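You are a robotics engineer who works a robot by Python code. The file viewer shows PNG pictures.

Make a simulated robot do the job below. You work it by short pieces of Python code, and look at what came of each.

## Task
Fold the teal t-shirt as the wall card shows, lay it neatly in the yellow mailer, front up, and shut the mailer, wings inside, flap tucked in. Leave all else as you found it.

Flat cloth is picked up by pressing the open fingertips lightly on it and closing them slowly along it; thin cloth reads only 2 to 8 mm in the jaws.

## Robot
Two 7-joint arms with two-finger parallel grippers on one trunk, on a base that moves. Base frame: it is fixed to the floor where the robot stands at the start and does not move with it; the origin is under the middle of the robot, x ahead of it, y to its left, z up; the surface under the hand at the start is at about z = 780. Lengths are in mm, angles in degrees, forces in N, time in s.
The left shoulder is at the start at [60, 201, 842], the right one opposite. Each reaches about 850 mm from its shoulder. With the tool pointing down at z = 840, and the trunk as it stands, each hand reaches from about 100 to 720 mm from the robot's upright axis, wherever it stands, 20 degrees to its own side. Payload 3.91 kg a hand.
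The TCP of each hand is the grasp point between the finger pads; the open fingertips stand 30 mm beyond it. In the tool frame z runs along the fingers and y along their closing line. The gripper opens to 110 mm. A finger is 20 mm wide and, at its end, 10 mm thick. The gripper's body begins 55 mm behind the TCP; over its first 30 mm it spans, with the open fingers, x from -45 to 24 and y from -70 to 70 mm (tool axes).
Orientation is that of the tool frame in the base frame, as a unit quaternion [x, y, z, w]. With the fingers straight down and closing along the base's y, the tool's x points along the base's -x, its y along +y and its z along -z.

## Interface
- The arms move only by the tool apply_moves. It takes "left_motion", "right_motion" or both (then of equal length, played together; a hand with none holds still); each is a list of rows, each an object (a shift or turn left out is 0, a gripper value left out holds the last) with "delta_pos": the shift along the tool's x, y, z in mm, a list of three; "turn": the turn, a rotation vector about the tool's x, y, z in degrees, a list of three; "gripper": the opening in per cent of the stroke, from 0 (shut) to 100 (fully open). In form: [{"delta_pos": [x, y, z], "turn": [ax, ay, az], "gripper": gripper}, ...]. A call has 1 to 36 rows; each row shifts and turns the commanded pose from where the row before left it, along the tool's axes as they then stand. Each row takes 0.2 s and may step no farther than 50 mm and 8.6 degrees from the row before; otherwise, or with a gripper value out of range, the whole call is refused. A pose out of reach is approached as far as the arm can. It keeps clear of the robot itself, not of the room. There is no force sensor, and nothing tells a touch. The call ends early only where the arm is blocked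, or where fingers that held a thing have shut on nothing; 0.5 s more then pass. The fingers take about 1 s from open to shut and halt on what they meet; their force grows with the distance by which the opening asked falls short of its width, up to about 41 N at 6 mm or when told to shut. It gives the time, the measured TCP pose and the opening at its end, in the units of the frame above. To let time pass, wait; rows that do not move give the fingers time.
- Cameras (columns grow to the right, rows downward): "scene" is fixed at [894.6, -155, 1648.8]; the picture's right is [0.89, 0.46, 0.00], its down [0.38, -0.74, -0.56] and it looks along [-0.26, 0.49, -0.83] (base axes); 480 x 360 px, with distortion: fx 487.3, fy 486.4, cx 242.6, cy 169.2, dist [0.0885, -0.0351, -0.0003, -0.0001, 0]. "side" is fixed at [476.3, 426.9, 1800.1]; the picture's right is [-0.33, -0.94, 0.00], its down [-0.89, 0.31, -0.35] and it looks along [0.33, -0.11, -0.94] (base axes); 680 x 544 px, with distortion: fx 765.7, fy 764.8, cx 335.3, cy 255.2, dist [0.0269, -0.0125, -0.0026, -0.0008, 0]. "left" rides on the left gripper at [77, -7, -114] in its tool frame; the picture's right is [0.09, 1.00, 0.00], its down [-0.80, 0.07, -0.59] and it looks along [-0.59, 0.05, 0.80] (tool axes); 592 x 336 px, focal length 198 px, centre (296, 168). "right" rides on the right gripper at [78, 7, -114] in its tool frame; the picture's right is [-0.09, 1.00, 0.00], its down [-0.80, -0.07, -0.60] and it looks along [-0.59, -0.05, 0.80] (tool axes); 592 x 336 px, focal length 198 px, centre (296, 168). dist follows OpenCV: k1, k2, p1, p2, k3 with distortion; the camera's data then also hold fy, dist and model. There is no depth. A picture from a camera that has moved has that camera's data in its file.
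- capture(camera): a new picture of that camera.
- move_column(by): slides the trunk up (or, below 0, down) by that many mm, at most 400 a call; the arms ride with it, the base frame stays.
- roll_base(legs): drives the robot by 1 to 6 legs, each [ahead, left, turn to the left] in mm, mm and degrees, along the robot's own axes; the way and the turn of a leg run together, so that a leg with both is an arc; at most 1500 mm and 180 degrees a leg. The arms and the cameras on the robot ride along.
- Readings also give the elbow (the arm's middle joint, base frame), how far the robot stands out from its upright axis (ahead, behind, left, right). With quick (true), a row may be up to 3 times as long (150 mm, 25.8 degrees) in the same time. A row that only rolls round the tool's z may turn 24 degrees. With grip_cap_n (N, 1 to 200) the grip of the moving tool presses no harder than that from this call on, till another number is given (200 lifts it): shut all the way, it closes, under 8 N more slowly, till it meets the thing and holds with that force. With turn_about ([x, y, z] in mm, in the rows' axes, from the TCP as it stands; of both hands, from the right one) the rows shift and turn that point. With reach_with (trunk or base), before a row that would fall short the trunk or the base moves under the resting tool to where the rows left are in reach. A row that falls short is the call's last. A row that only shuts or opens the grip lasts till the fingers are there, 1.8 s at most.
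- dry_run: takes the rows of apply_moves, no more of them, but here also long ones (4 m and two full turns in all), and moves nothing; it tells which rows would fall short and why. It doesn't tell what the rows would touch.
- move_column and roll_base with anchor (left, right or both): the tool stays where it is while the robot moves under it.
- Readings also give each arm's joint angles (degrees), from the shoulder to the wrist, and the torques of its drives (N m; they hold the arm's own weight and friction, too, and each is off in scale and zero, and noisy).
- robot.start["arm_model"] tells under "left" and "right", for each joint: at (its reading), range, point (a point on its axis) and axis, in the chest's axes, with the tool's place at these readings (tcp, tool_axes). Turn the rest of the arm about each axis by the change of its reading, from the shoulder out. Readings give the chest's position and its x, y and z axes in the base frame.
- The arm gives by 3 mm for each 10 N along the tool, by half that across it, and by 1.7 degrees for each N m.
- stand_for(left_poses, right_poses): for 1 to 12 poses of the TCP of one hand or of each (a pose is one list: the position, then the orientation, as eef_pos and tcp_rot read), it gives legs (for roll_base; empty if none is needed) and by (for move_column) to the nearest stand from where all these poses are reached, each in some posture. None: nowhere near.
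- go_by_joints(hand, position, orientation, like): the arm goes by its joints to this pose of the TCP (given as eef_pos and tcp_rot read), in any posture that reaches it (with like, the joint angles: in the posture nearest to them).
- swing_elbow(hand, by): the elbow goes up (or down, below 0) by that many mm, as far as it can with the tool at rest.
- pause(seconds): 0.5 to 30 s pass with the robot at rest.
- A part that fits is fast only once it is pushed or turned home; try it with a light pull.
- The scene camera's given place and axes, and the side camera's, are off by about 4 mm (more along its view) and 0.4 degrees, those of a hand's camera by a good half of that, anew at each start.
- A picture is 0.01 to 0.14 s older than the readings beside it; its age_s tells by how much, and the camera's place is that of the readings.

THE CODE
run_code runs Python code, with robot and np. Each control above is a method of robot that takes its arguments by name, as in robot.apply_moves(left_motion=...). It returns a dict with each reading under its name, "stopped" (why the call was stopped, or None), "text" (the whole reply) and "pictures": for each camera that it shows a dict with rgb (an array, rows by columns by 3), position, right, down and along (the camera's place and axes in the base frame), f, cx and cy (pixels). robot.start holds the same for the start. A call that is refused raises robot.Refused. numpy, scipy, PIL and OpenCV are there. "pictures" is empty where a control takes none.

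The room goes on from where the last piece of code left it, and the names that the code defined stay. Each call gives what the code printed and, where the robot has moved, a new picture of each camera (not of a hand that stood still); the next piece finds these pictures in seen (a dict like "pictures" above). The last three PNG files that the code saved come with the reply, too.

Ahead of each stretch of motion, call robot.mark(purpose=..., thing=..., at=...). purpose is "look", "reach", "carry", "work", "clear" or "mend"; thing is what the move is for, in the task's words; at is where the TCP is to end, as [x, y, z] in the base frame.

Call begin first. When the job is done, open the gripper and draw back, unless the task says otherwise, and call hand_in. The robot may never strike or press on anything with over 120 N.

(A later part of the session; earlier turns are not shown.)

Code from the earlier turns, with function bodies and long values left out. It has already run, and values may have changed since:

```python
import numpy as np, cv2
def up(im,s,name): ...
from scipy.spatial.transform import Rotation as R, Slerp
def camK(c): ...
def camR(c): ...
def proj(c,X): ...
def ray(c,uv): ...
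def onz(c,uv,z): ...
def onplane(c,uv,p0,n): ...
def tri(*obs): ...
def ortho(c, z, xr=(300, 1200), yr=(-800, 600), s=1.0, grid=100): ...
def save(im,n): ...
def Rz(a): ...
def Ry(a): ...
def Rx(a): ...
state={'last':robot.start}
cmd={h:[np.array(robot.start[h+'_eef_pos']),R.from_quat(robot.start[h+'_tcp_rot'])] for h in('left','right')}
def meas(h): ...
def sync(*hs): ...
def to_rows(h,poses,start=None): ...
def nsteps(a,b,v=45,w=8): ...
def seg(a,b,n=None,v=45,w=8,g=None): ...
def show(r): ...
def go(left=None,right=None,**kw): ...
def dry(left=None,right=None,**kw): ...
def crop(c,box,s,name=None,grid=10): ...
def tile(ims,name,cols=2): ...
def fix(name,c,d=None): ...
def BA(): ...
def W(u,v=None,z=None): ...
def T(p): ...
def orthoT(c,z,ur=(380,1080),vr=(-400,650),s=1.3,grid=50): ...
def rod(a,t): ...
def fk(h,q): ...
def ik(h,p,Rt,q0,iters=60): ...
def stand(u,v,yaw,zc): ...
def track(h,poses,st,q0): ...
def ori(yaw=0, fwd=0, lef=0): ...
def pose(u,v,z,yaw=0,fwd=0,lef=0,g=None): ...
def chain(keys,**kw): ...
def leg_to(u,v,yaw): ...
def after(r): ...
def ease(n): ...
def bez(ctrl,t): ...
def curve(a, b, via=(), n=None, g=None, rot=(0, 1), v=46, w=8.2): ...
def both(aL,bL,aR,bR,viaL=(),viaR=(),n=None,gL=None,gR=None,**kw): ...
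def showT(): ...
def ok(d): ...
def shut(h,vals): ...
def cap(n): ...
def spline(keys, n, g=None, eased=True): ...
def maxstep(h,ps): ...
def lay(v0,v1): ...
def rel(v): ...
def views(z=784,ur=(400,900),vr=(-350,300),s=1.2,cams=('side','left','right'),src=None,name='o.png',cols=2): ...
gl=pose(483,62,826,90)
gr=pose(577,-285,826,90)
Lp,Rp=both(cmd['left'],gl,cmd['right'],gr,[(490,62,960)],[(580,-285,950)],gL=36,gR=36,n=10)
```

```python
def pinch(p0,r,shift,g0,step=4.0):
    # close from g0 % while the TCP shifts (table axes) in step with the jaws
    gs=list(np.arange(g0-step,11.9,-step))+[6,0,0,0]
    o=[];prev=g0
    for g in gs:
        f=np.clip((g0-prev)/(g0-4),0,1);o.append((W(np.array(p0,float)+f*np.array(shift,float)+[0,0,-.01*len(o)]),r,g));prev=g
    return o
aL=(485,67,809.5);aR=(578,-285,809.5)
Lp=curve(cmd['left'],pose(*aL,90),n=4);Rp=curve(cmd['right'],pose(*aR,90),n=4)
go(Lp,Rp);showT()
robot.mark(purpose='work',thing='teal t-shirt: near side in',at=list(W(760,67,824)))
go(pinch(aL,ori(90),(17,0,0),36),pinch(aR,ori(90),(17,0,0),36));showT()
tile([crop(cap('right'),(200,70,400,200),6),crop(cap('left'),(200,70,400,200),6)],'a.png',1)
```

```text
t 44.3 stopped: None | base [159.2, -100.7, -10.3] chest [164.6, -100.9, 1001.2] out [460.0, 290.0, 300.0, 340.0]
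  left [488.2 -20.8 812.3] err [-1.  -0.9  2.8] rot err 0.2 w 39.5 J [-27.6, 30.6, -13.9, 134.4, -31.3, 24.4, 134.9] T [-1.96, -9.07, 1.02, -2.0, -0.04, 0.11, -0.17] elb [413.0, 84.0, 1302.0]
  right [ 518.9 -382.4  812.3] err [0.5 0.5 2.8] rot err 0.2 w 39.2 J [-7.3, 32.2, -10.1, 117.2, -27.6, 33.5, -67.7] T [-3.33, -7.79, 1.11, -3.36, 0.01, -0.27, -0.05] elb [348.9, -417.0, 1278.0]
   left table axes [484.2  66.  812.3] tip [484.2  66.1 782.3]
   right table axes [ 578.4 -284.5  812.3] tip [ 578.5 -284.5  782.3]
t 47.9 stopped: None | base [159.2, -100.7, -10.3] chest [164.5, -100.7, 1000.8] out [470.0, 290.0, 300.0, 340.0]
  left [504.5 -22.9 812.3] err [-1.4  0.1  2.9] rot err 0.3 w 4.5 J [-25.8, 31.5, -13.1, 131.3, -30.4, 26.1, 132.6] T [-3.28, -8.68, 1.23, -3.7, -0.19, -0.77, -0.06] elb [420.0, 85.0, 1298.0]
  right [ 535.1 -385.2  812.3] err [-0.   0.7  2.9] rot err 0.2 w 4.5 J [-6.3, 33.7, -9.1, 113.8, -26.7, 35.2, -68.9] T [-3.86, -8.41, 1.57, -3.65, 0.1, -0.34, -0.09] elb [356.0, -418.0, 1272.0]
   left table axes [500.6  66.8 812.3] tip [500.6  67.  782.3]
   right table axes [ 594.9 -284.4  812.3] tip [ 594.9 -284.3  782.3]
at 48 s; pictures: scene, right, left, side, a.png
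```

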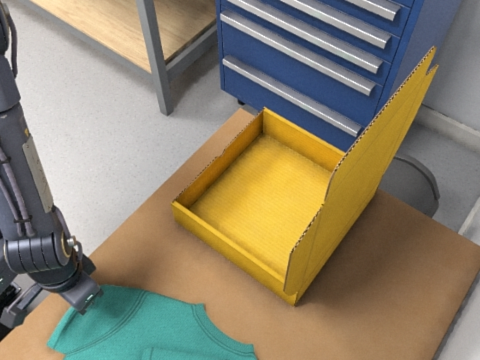

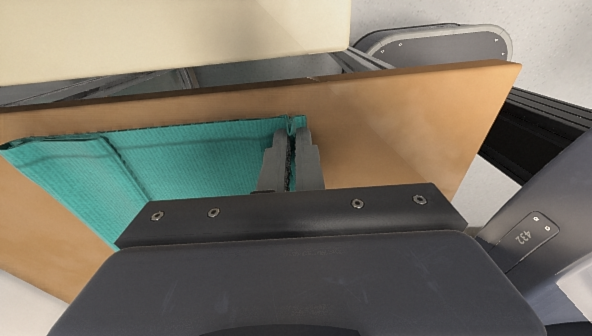

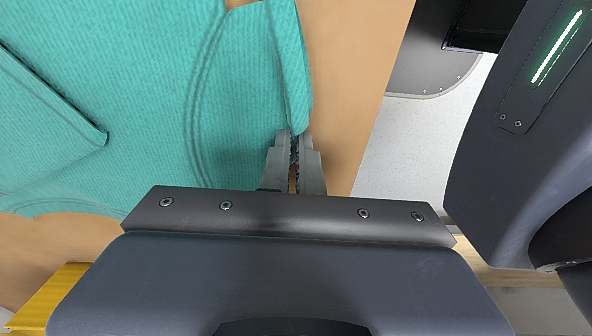

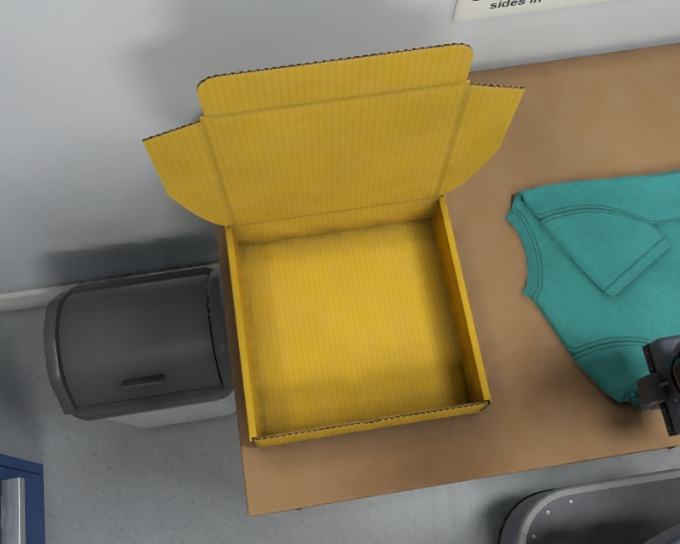

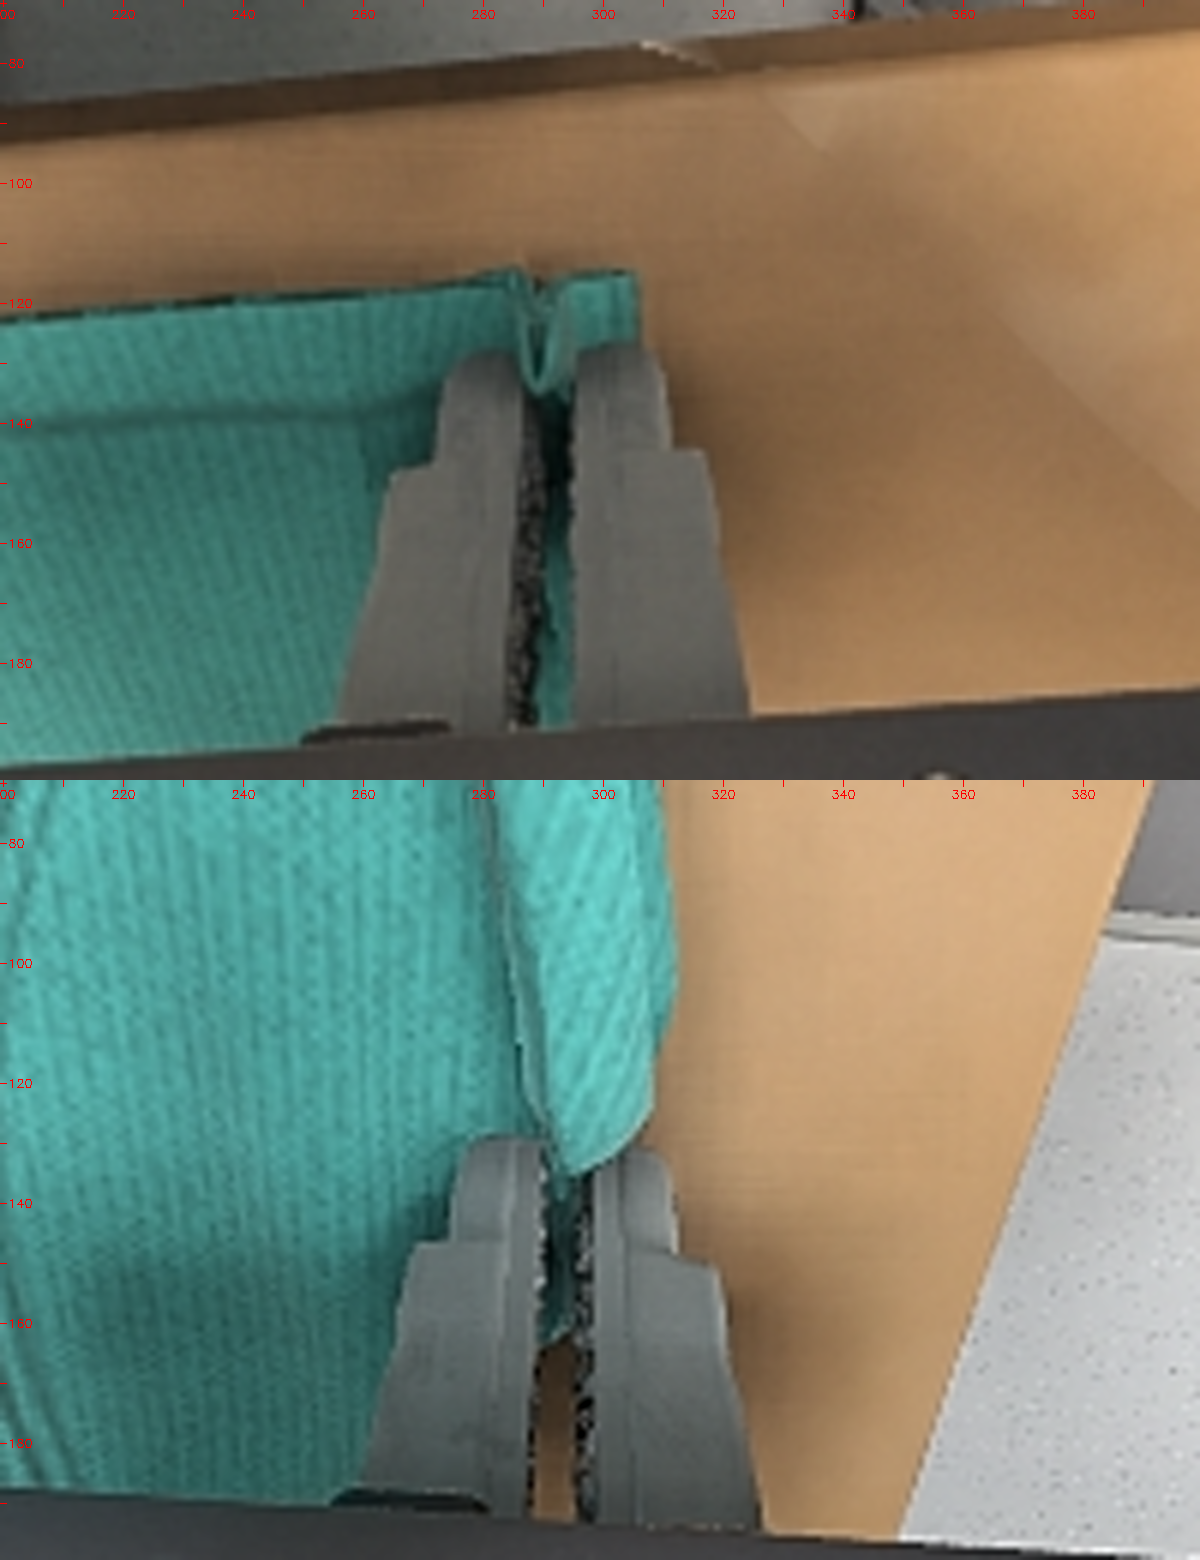

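```python
def arc(p0,p1,H,r,n,g=None):
    p0=np.array(p0,float);p1=np.array(p1,float);o=[]
    for s in ease(n):
        th=np.pi*s;f=(1-np.cos(th))/2
        o.append((W(p0+(p1-p0)*f+[0,0,H*np.sin(th)]),r(s) if callable(r) else r,g))
    return o
Lp=arc(T(cmd['left'][0]),(742,67,827),98,ori(90),20);Rp=arc(T(cmd['right'][0]),(652,-285,825),30,ori(90),20)
print(maxstep('left',Lp))
if ok(dry(Lp,Rp)):
    go(Lp,Rp);showT()
    views(z=787,cams=('side','left','right','scene'))
    tile([crop(cap('right'),(200,70,400,200),6),crop(cap('left'),(200,70,400,200),6)],'a.png',1)
```

```text
(np.float64(24.1), np.float64(0.0))
every row is in reach
t 52.4 stopped: None | base [159.2, -100.7, -10.3] chest [166.1, -101.1, 1001.0] out [620.0, 290.0, 290.0, 340.0]
  left [741.2 -65.6 828.2] err [-0.9 -0.1  1.2] rot err 0.4 w 4.5 J [-11.5, 51.7, -5.3, 78.4, -19.8, 54.3, 110.3] T [-7.25, -21.41, 2.53, -5.99, 0.05, -0.17, -0.12] elb [519.0, 62.0, 1216.0]
  right [ 591.8 -396.1  825.1] err [ 0.6 -0.1  0.1] rot err 0.3 w 4.5 J [-5.5, 37.8, -7.8, 101.4, -22.8, 42.9, -73.6] T [-5.59, -12.56, 2.05, -4.17, 0.07, -0.03, 0.09] elb [376.0, -418.0, 1259.0]
   left table axes [741.1  66.7 828.2] tip [741.2  66.9 798.2]
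   right table axes [ 652.6 -285.   825.1] tip [ 652.7 -285.   795.1]
at 52 s; pictures: scene, right, left, side, o.png, a.png
```

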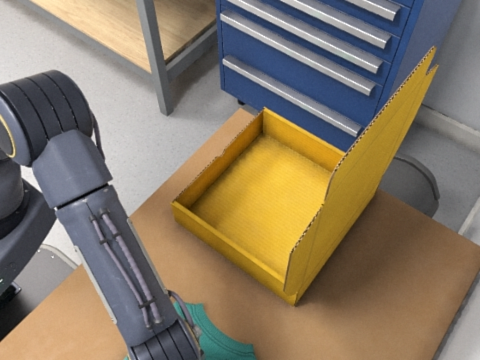

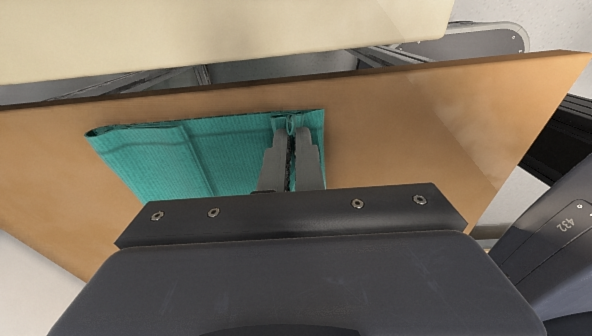

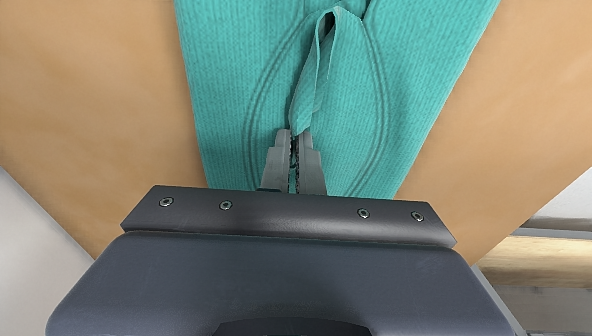

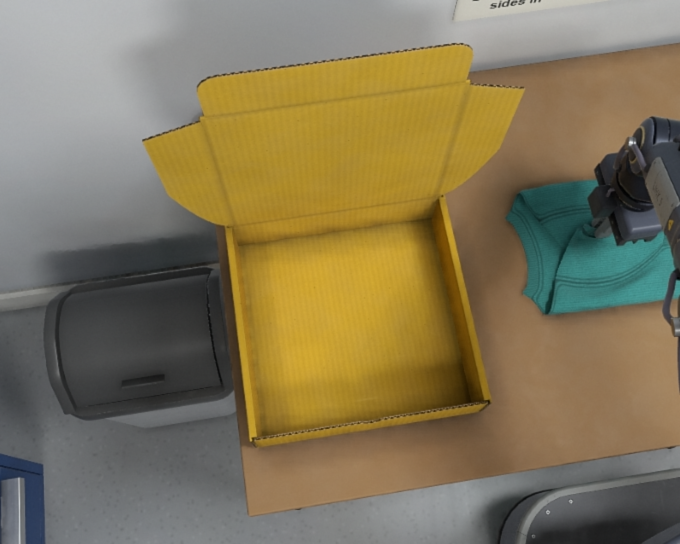

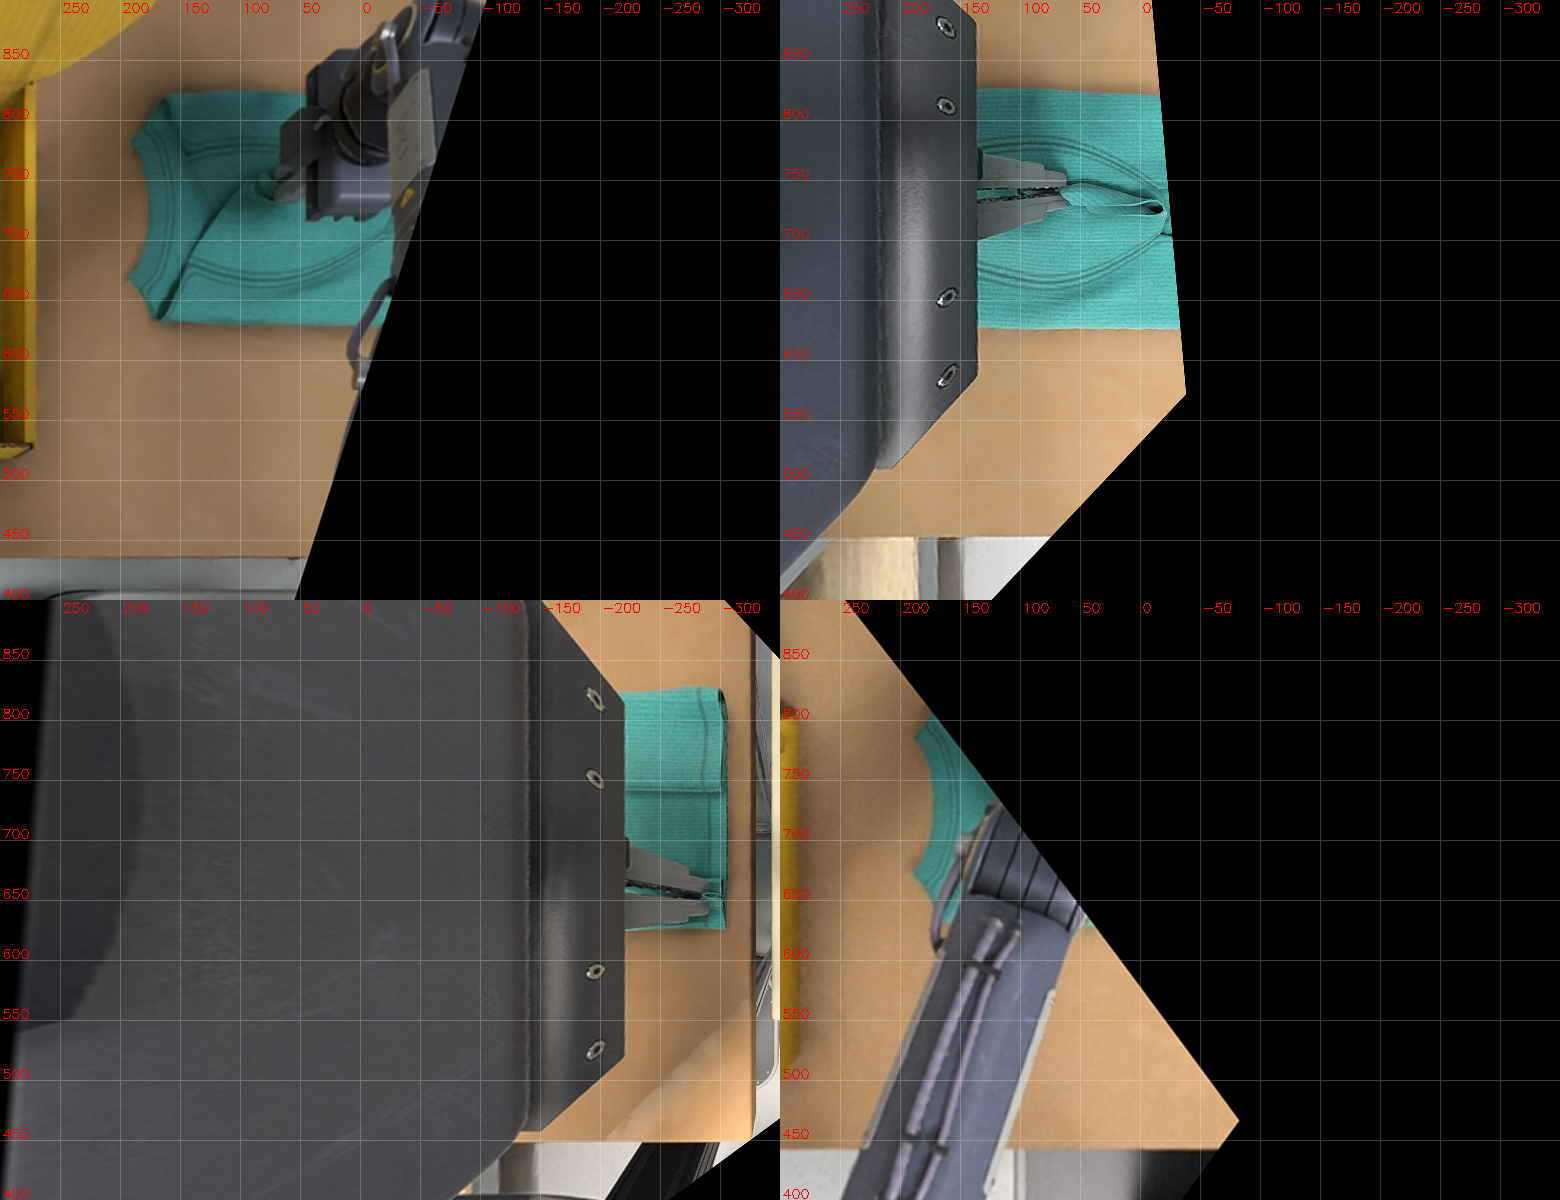

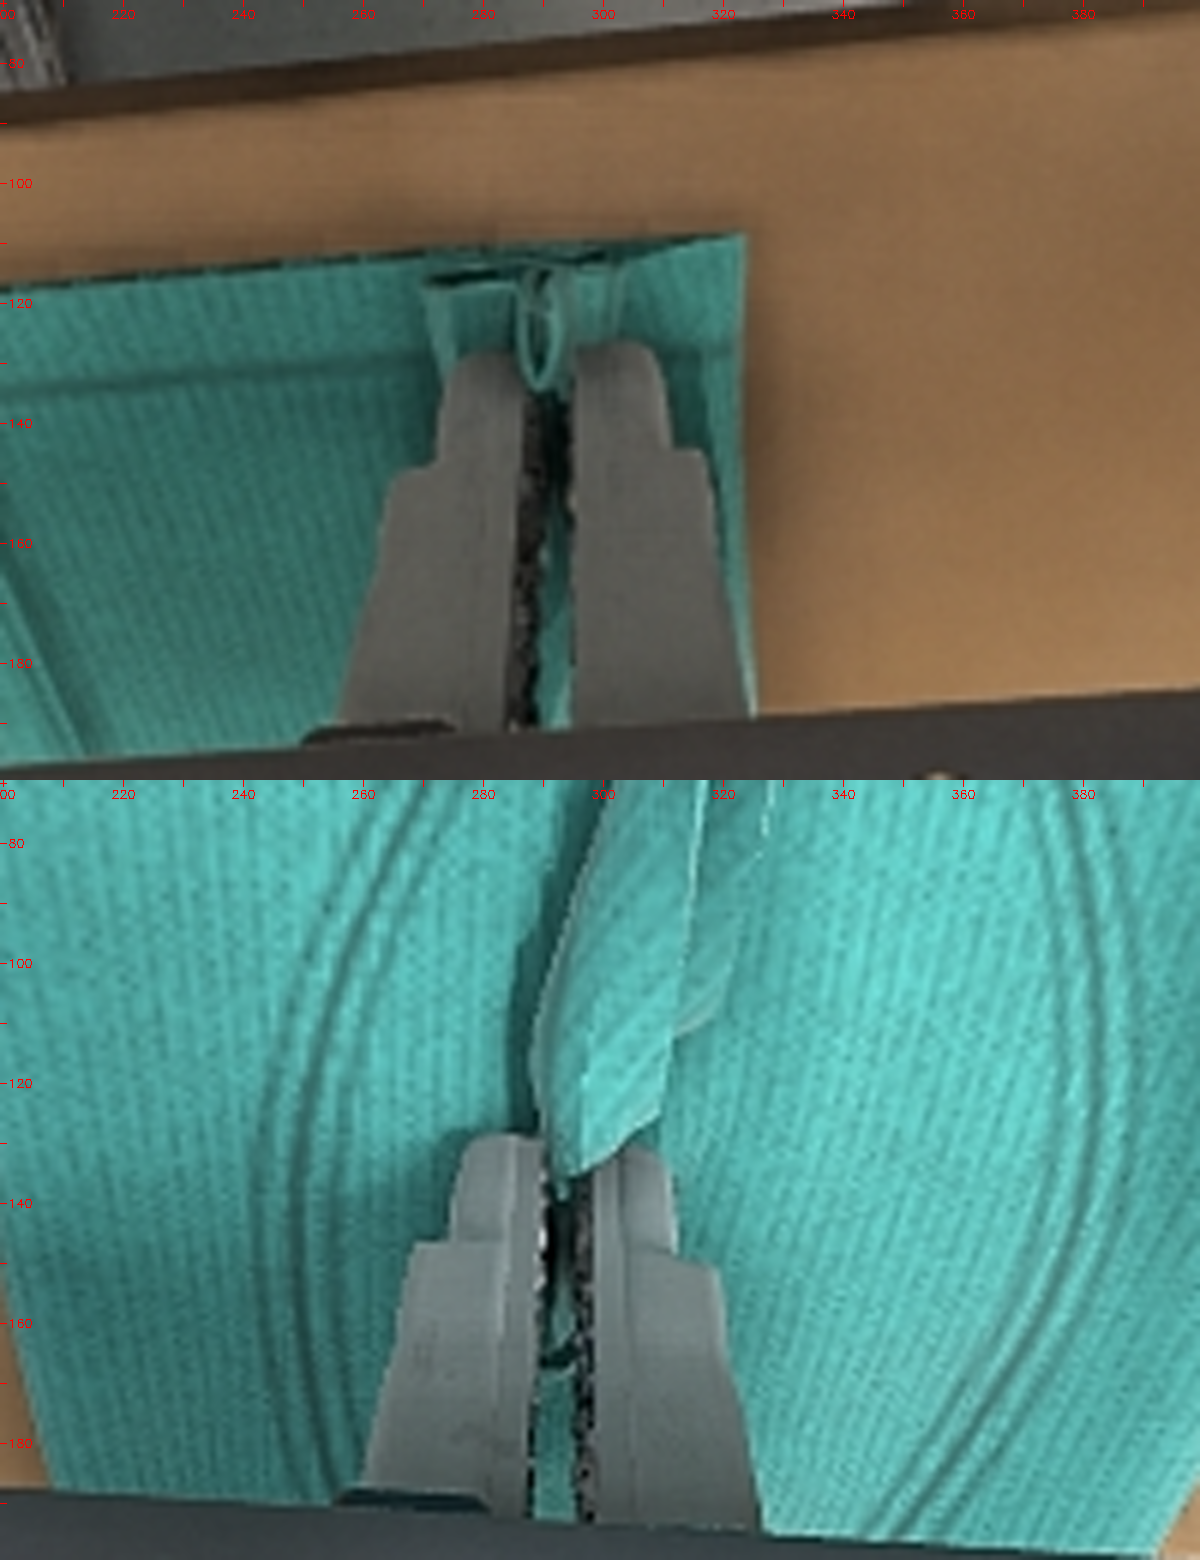

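```python
robot.mark(purpose='clear',thing='teal t-shirt',at=list(W(760,67,900)))
Lp=[pose(744,67,828,90,g=25),pose(749,67,829,90,g=45),pose(754,67,830,90,g=62),pose(755,67,830,90,g=62)]
Rp=[pose(654,-285,826,90,g=25),pose(659,-285,827,90,g=45),pose(664,-285,828,90,g=62),pose(665,-285,828,90,g=62)]
go(Lp,Rp);showT()
tile([crop(cap('right'),(200,70,400,200),6),crop(cap('left'),(200,0,400,200),5)],'a.png',1)
```

```text
t 53.5 stopped: None | base [159.2, -100.7, -10.3] chest [166.4, -101.2, 1001.0] out [630.0, 290.0, 290.0, 340.0]
  left [754.1 -67.8 830.6] err [-0.8 -0.   0.6] rot err 0.3 w 68.8 J [-11.1, 53.3, -5.2, 74.5, -19.3, 56.7, 109.2] T [-6.93, -21.26, 2.8, -6.35, 0.06, -0.14, -0.1] elb [524.0, 59.0, 1209.0]
  right [ 604.6 -398.1  827.9] err [ 0.6  0.2 -0.1] rot err 0.2 w 68.0 J [-5.1, 39.0, -7.2, 98.2, -22.1, 45.1, -74.4] T [-5.81, -13.0, 2.57, -4.79, 0.25, 0.09, 0.06] elb [382.0, -418.0, 1255.0]
   left table axes [754.2  66.8 830.6] tip [754.2  67.  800.6]
   right table axes [ 665.5 -284.7  827.9] tip [ 665.5 -284.7  797.9]
at 54 s; pictures: scene, right, left, side, a.png
```

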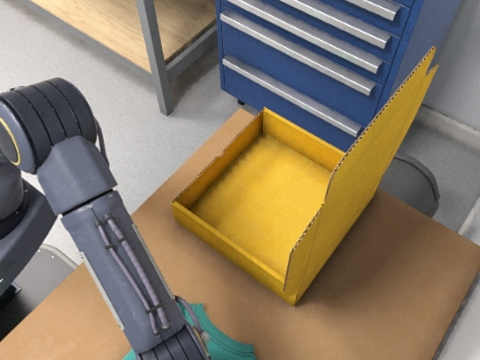

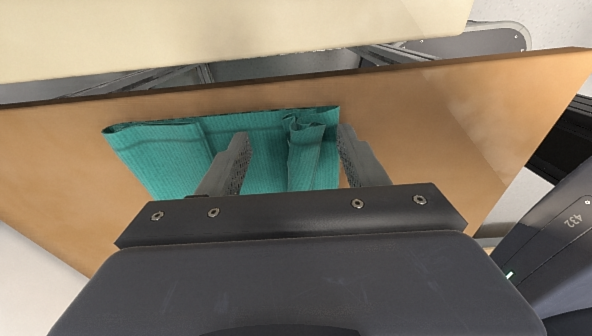

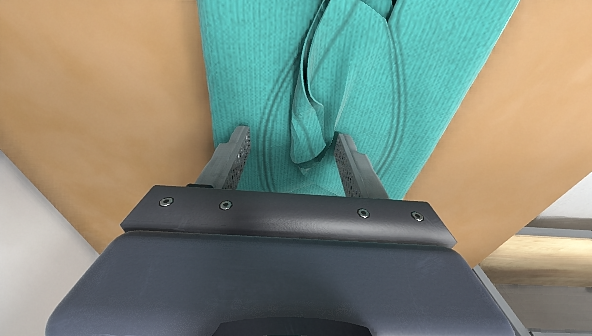

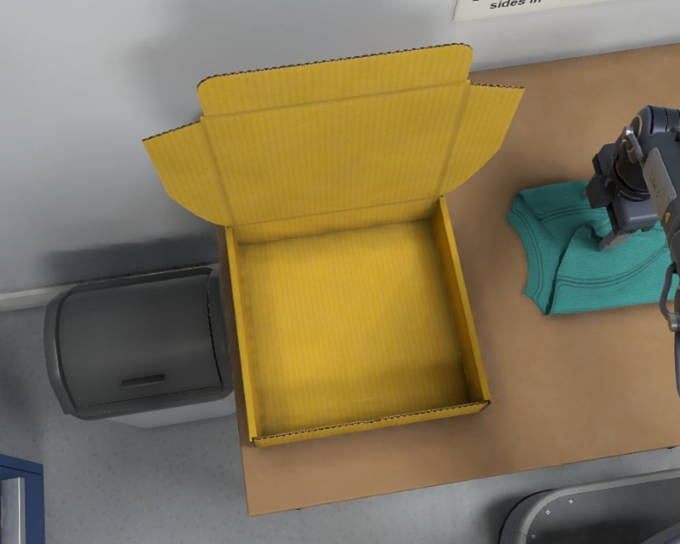

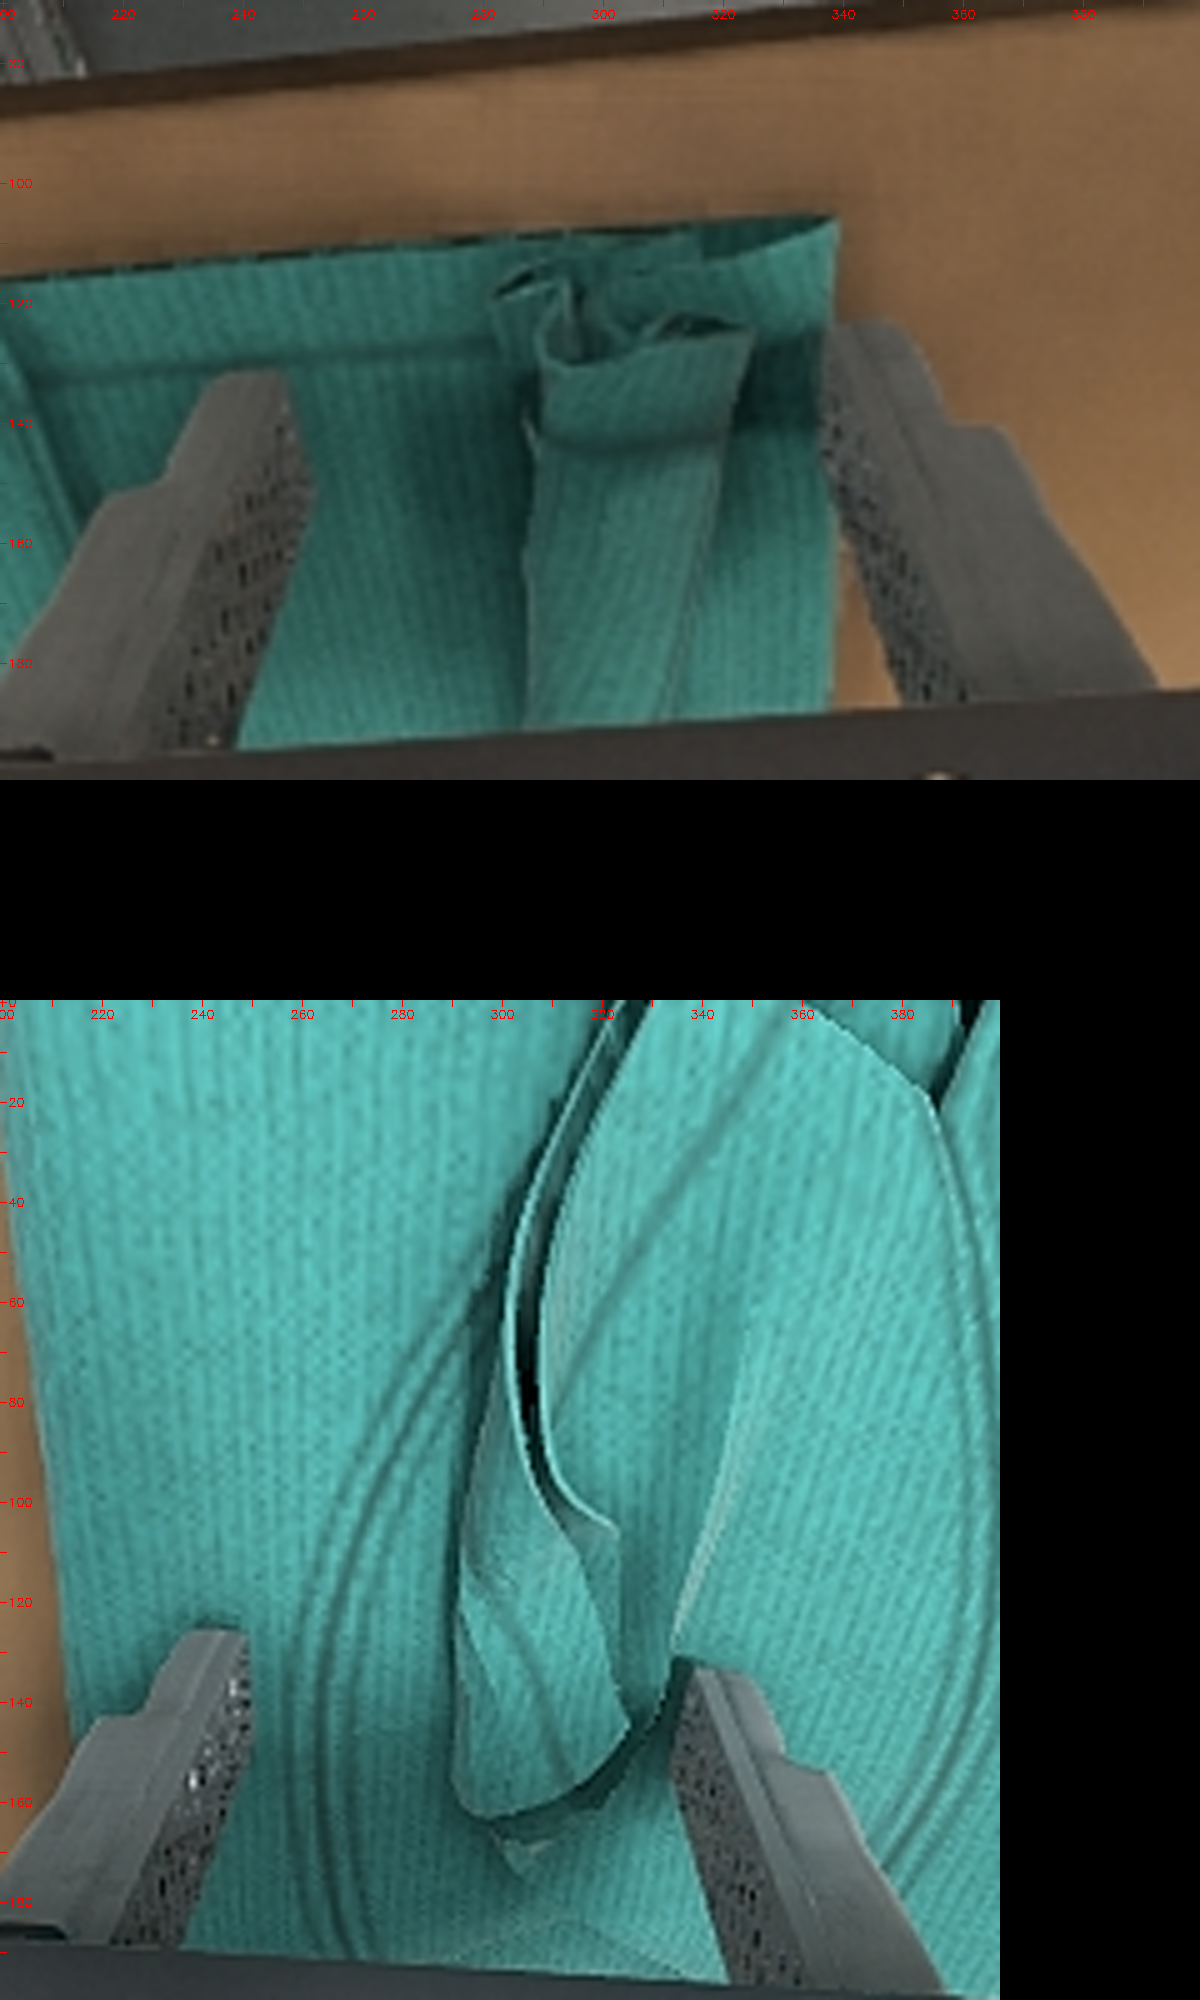

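```python
nv=W(0,1,0);nu=W(1,0,0)
def onv(c,uv,v): return T(onplane(c,uv,W(0,v,0),nv))
def onu(c,uv,u): return T(onplane(c,uv,W(u,0,0),nu))
cr=fix('right',seen['right']);cl=fix('left',seen['left'])
for n,uv in [('lip end',(324,124)),('lip low',(307,125)),('crest',(291,131)),('kink',(282,119)),('near fold',(339,106)),('bottom hem',(260,111)),('bottom hem',(320,107)),('flap mid',(318,113)),('far fold',(103,131)),('flap1 edge',(198,118)),('near fingertip',(337,123)),('far fingertip',(246,131))]:
    print(n,[onv(cr,uv,v) for v in(-303,-295)])
for n,uv in [('tip',(325,145)),('crest',(294,161)),('kink',(305,174)),('edge',(322,106))]:
    print(n,[onv(cl,uv,v) for v in(60,70,80)])
crop(seen['side'],(540,190,680,320),9,'a.png')
```

```text
lip end [array([ 641.5, -303. ,  816.3]), array([ 639.6, -295. ,  798.9])]
lip low [array([ 652.8, -303. ,  815.6]), array([ 652.5, -295. ,  798.1])]
crest [array([ 663.5, -303. ,  822.6]), array([ 664.7, -295. ,  806.1])]
kink [array([ 670.5, -303. ,  801.6]), array([ 672.7, -295. ,  782.1])]
near fold [array([ 626.3, -303. ,  785.7]), array([ 622.2, -295. ,  763.9])]
bottom hem [array([ 689.9, -303. ,  780.8]), array([ 694.8, -295. ,  758.3])]
bottom hem [array([ 641. , -303. ,  784.1]), array([ 639. , -295. ,  762.1])]
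flap mid [array([ 643.7, -303. ,  796.2]), array([ 642.1, -295. ,  776. ])]
far fold [array([ 816. , -303. ,  793.7]), array([ 838.7, -295. ,  773.1])]
flap1 edge [array([ 741.2, -303. ,  783.9]), array([ 753.4, -295. ,  761.9])]
near fingertip [array([ 633. , -303. ,  816.5]), array([ 629.8, -295. ,  799.1])]
far fingertip [array([ 694.3, -303. ,  816.8]), array([ 699.8, -295. ,  799.4])]
tip [array([731.2,  60. , 815.3]), array([727.3,  70. , 797.5]), array([723.4,  80. , 779.8])]
crest [array([754.3,  60. , 839.1]), array([753.6,  70. , 824.7]), array([752.9,  80. , 810.2])]
kink [array([747.6,  60. , 851.9]), array([746. ,  70. , 839.2]), array([744.4,  80. , 826.5])]
edge [array([724.3,  60. , 729.8]), array([719.5,  70. , 700.3]), array([714.7,  80. , 670.7])]
at 54 s; pictures: a.png
```

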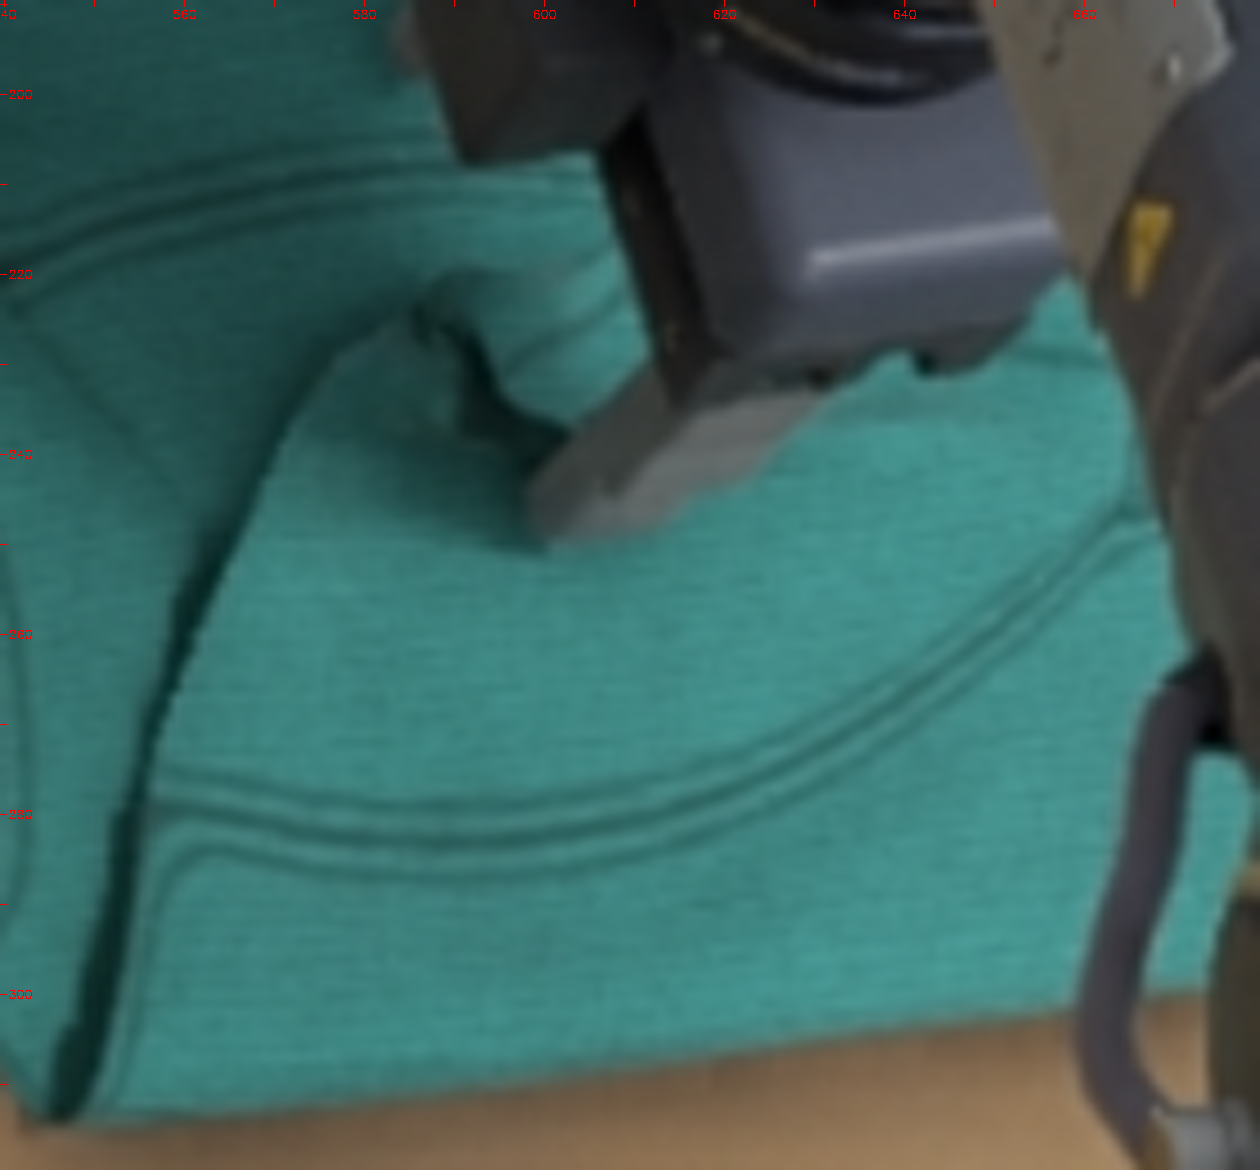

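```python
robot.mark(purpose='work',thing='teal t-shirt: smooth the near side flat',at=list(W(840,67,828)))
Lp=spline([cmd['left'],pose(765,67,828,90),pose(800,67,827,90),pose(838,67,828,90)],10)
Rp=spline([cmd['right'],pose(673,-286,824,90),pose(705,-286,822,90),pose(738,-286,822,90)],10)
if ok(dry(Lp,Rp)):
    go(Lp,Rp);showT()
    tile([crop(cap('right'),(220,70,420,200),6),crop(cap('left'),(260,0,460,200),5)],'a.png',1)
```

```text
every row is in reach
t 56.4 stopped: None | base [159.2, -100.7, -10.3] chest [166.6, -101.2, 1001.0] out [720.0, 290.0, 290.0, 330.0]
  left [836.5 -82.4 828.9] err [-0.1  0.1  0.9] rot err 0.3 w 68.8 J [-8.5, 67.4, -4.4, 45.2, -17.2, 70.6, 103.0] T [-7.84, -24.9, 2.31, -7.34, 0.08, -0.02, -0.15] elb [563.0, 33.0, 1139.0]
  right [ 676.4 -411.9  822.5] err [0.7 0.3 0.5] rot err 0.2 w 68.2 J [-2.8, 48.5, -5.1, 79.9, -20.3, 53.2, -78.0] T [-6.57, -16.11, 2.87, -5.16, 0.24, -0.06, 0.02] elb [424.0, -419.0, 1216.0]
   left table axes [837.9  67.  828.9] tip [837.9  67.2 798.9]
   right table axes [ 738.7 -285.6  822.5] tip [ 738.6 -285.6  792.5]
at 56 s; pictures: scene, right, left, side, a.png
```

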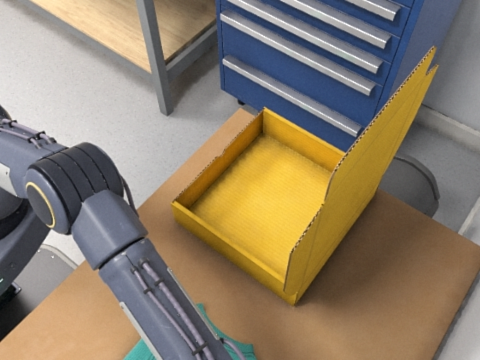

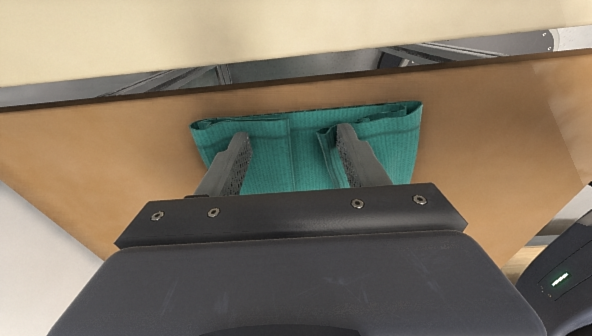

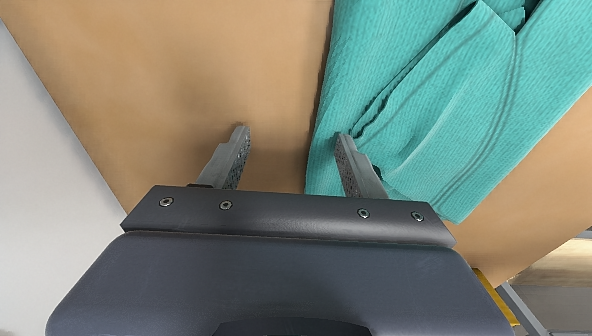

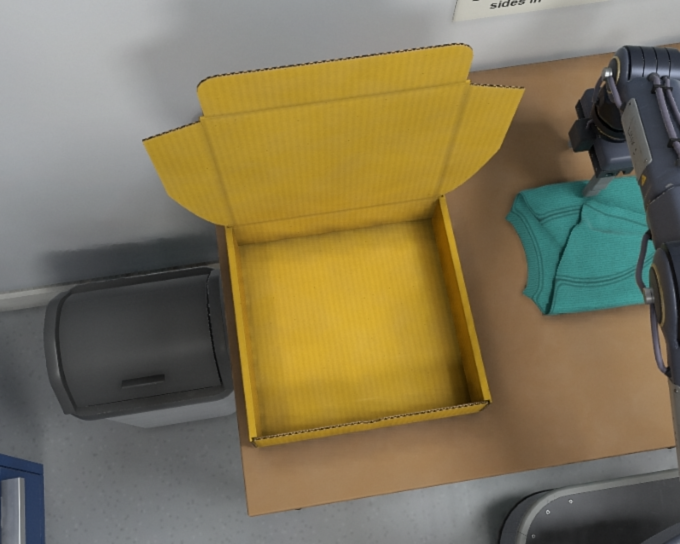

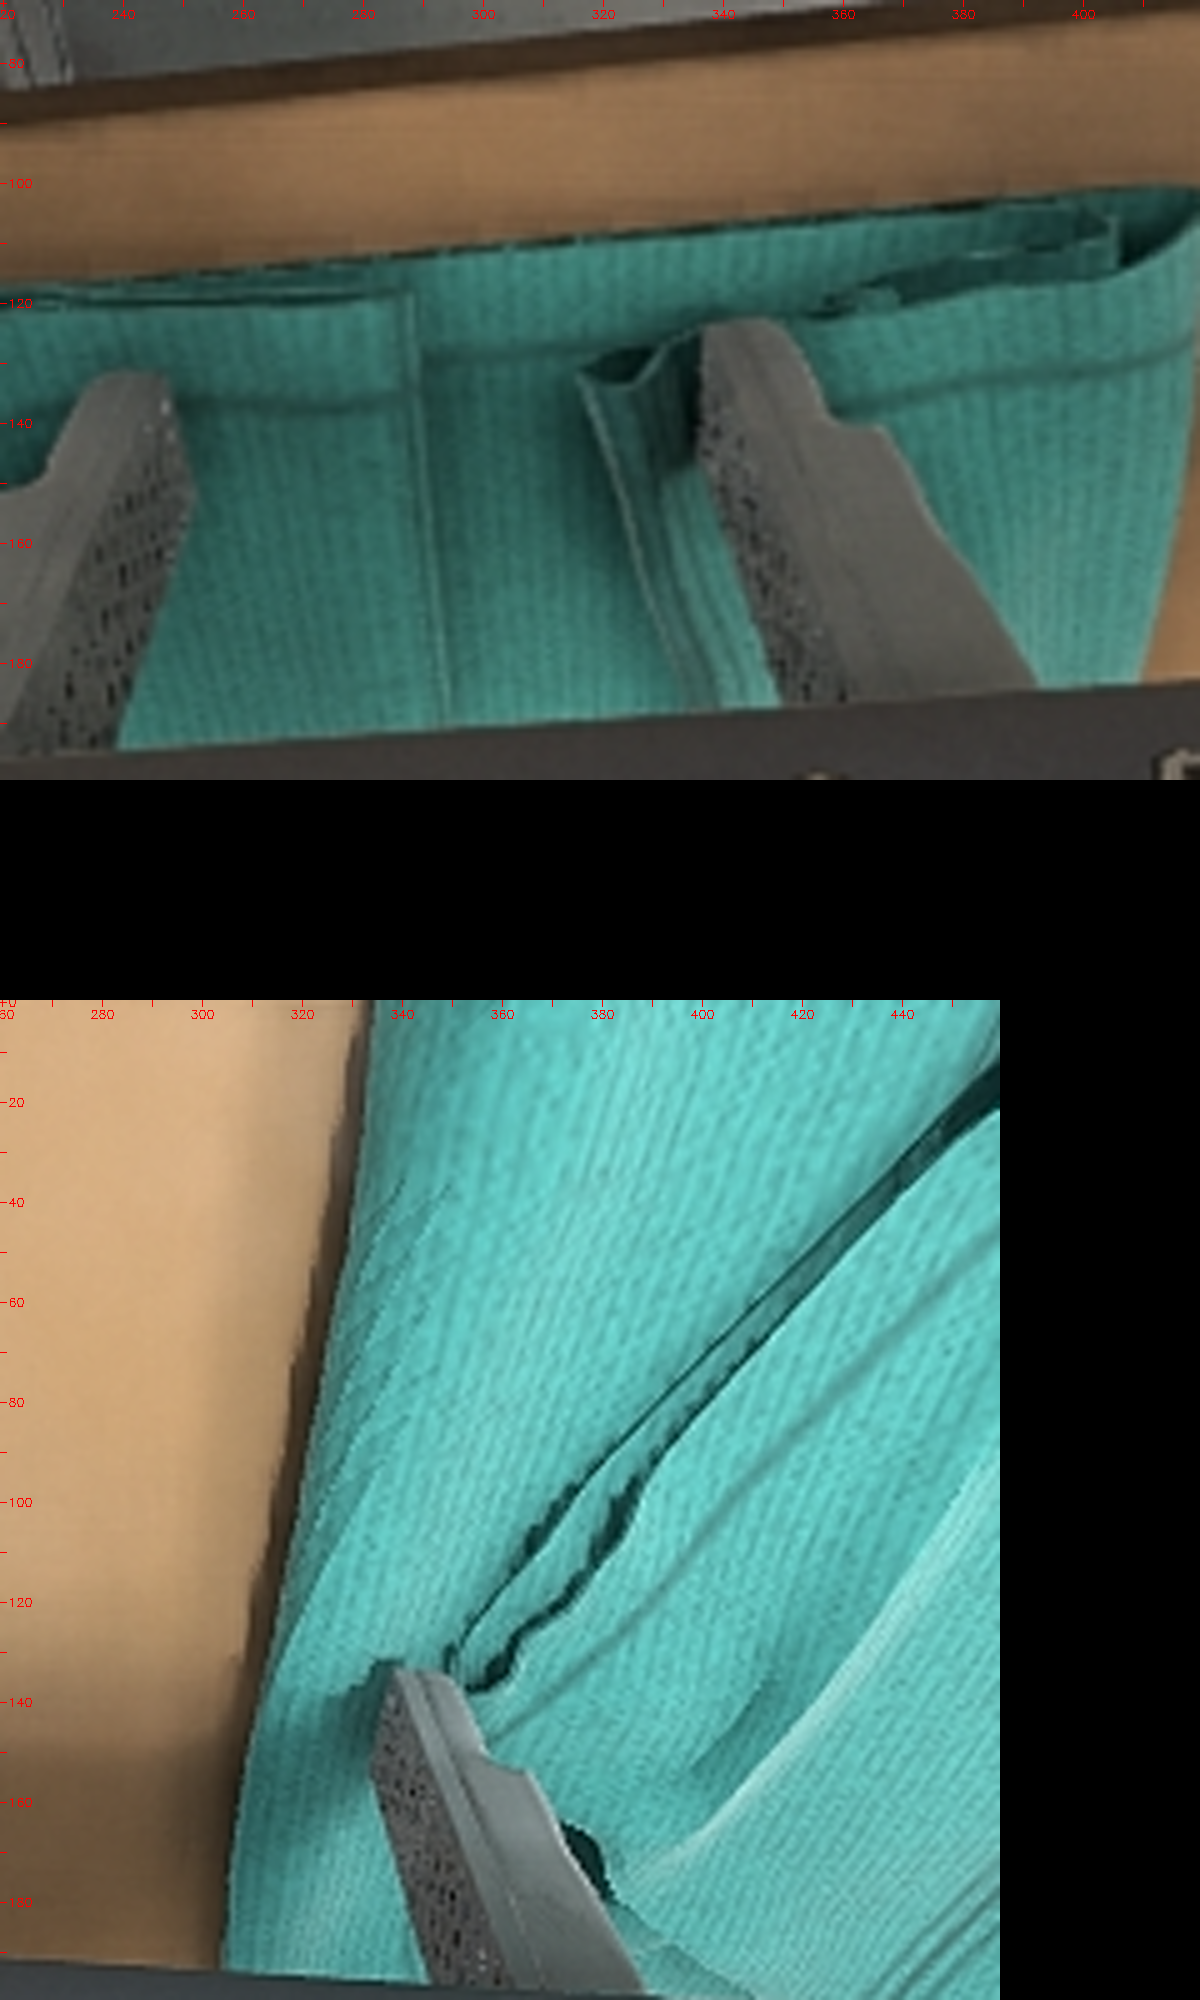

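```python
def ypath(keys,n,g=None,eased=True,wt=5.0):
    # keys: (u,v,z,yaw,fwd,lef); every number is splined, so long turns keep their sense
    from scipy.interpolate import PchipInterpolator as PI
    K=np.array([list(k)+[0]*(6-len(k)) for k in keys],float)
    d=np.hypot(np.linalg.norm(np.diff(K[:,:3],axis=0),axis=1),wt*np.linalg.norm(np.diff(K[:,3:],axis=0),axis=1))+1e-3
    s=np.r_[0,np.cumsum(d)];s/=s[-1]
    t=np.clip(ease(n) if eased else np.arange(1,n+1)/n,0,1)
    return [pose(*k,g=g) for k in PI(s,K)(t)]
kL=[(838,67,828,90),(830,65,880,88),(790,-20,1000,20),(790,-150,1010,-70),(797,-250,950,-160),(797,-268,900,-180)]
kR=[(738,-286,822,90),(736,-286,870,90),(660,-300,940,45),(657,-268,900,0)]
Lp=ypath(kL,36,g=46,eased=False);Rp=ypath(kR,22,g=46)
print(maxstep('left',Lp),maxstep('right',Rp))
Lp2=Lp[::3]+[Lp[-1],pose(797,-268,812,-180),pose(797,-200,950,-180),pose(797,-120,950,-180),pose(797,-40,950,-180),pose(797,40,950,-180),pose(797,130,830,-180)]
Rp_=Rp+[Rp[-1]]*14
Rp2=Rp_[::3]+[Rp[-1],pose(657,-268,812,0),pose(657,-200,950,0),pose(657,-120,950,0),pose(657,-40,950,0),pose(657,40,950,0),pose(657,130,830,0)]
print(len(Lp2));dry(Lp2,Rp2)
o=track('left',Lp+Lp2[-6:],stand(181,-71,0,1001),state['last']['left_joint angles'])
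for q,e in o[-8:]: print(q,round(e))
```

```text
(np.float64(43.4), np.float64(9.2)) (np.float64(17.7), np.float64(7.3))
19
left hand would fall short: row 8, 9, 10, 11, 12, 13, 14, 15, 16 (row 8: joint 4 at its end (1 is at the shoulder); short by 5.0 mm and 3.0 degrees; another posture of the arm reaches the last pose; with reach_with the robot looks for a place from which the rows are in reach)
right hand would fall short: row 15 (row 15: the arm would meet the other arm; short by 61.0 mm and 0.0 degrees; the last pose is in reach with the trunk moved by 50.0 mm; with reach_with the robot looks for a place from which the rows are in reach)
[ -34.5   90.8   75.3    4.   -91.3   96.8 -135.8] 35
[ -34.4   92.7   75.2    4.   -91.2   95.  -142.5] 35
[ -32.3   99.8   76.3    4.   -93.1   88.3 -142.5] 29
[ -31.1   86.8   77.2    4.   -93.8  102.2 -147.3] 13
[ -13.5   81.9   79.1   29.   -91.8  105.1 -140.3] 0
[   0.3   77.8   81.    44.2  -90.   106.1 -139.3] 0
[  11.4   74.3   82.5   51.8  -88.9  106.5 -142.8] 0
[  27.9   80.5   79.5   61.7  -93.5   96.2 -147.9] 0
at 56 s; pictures: scene, side
```

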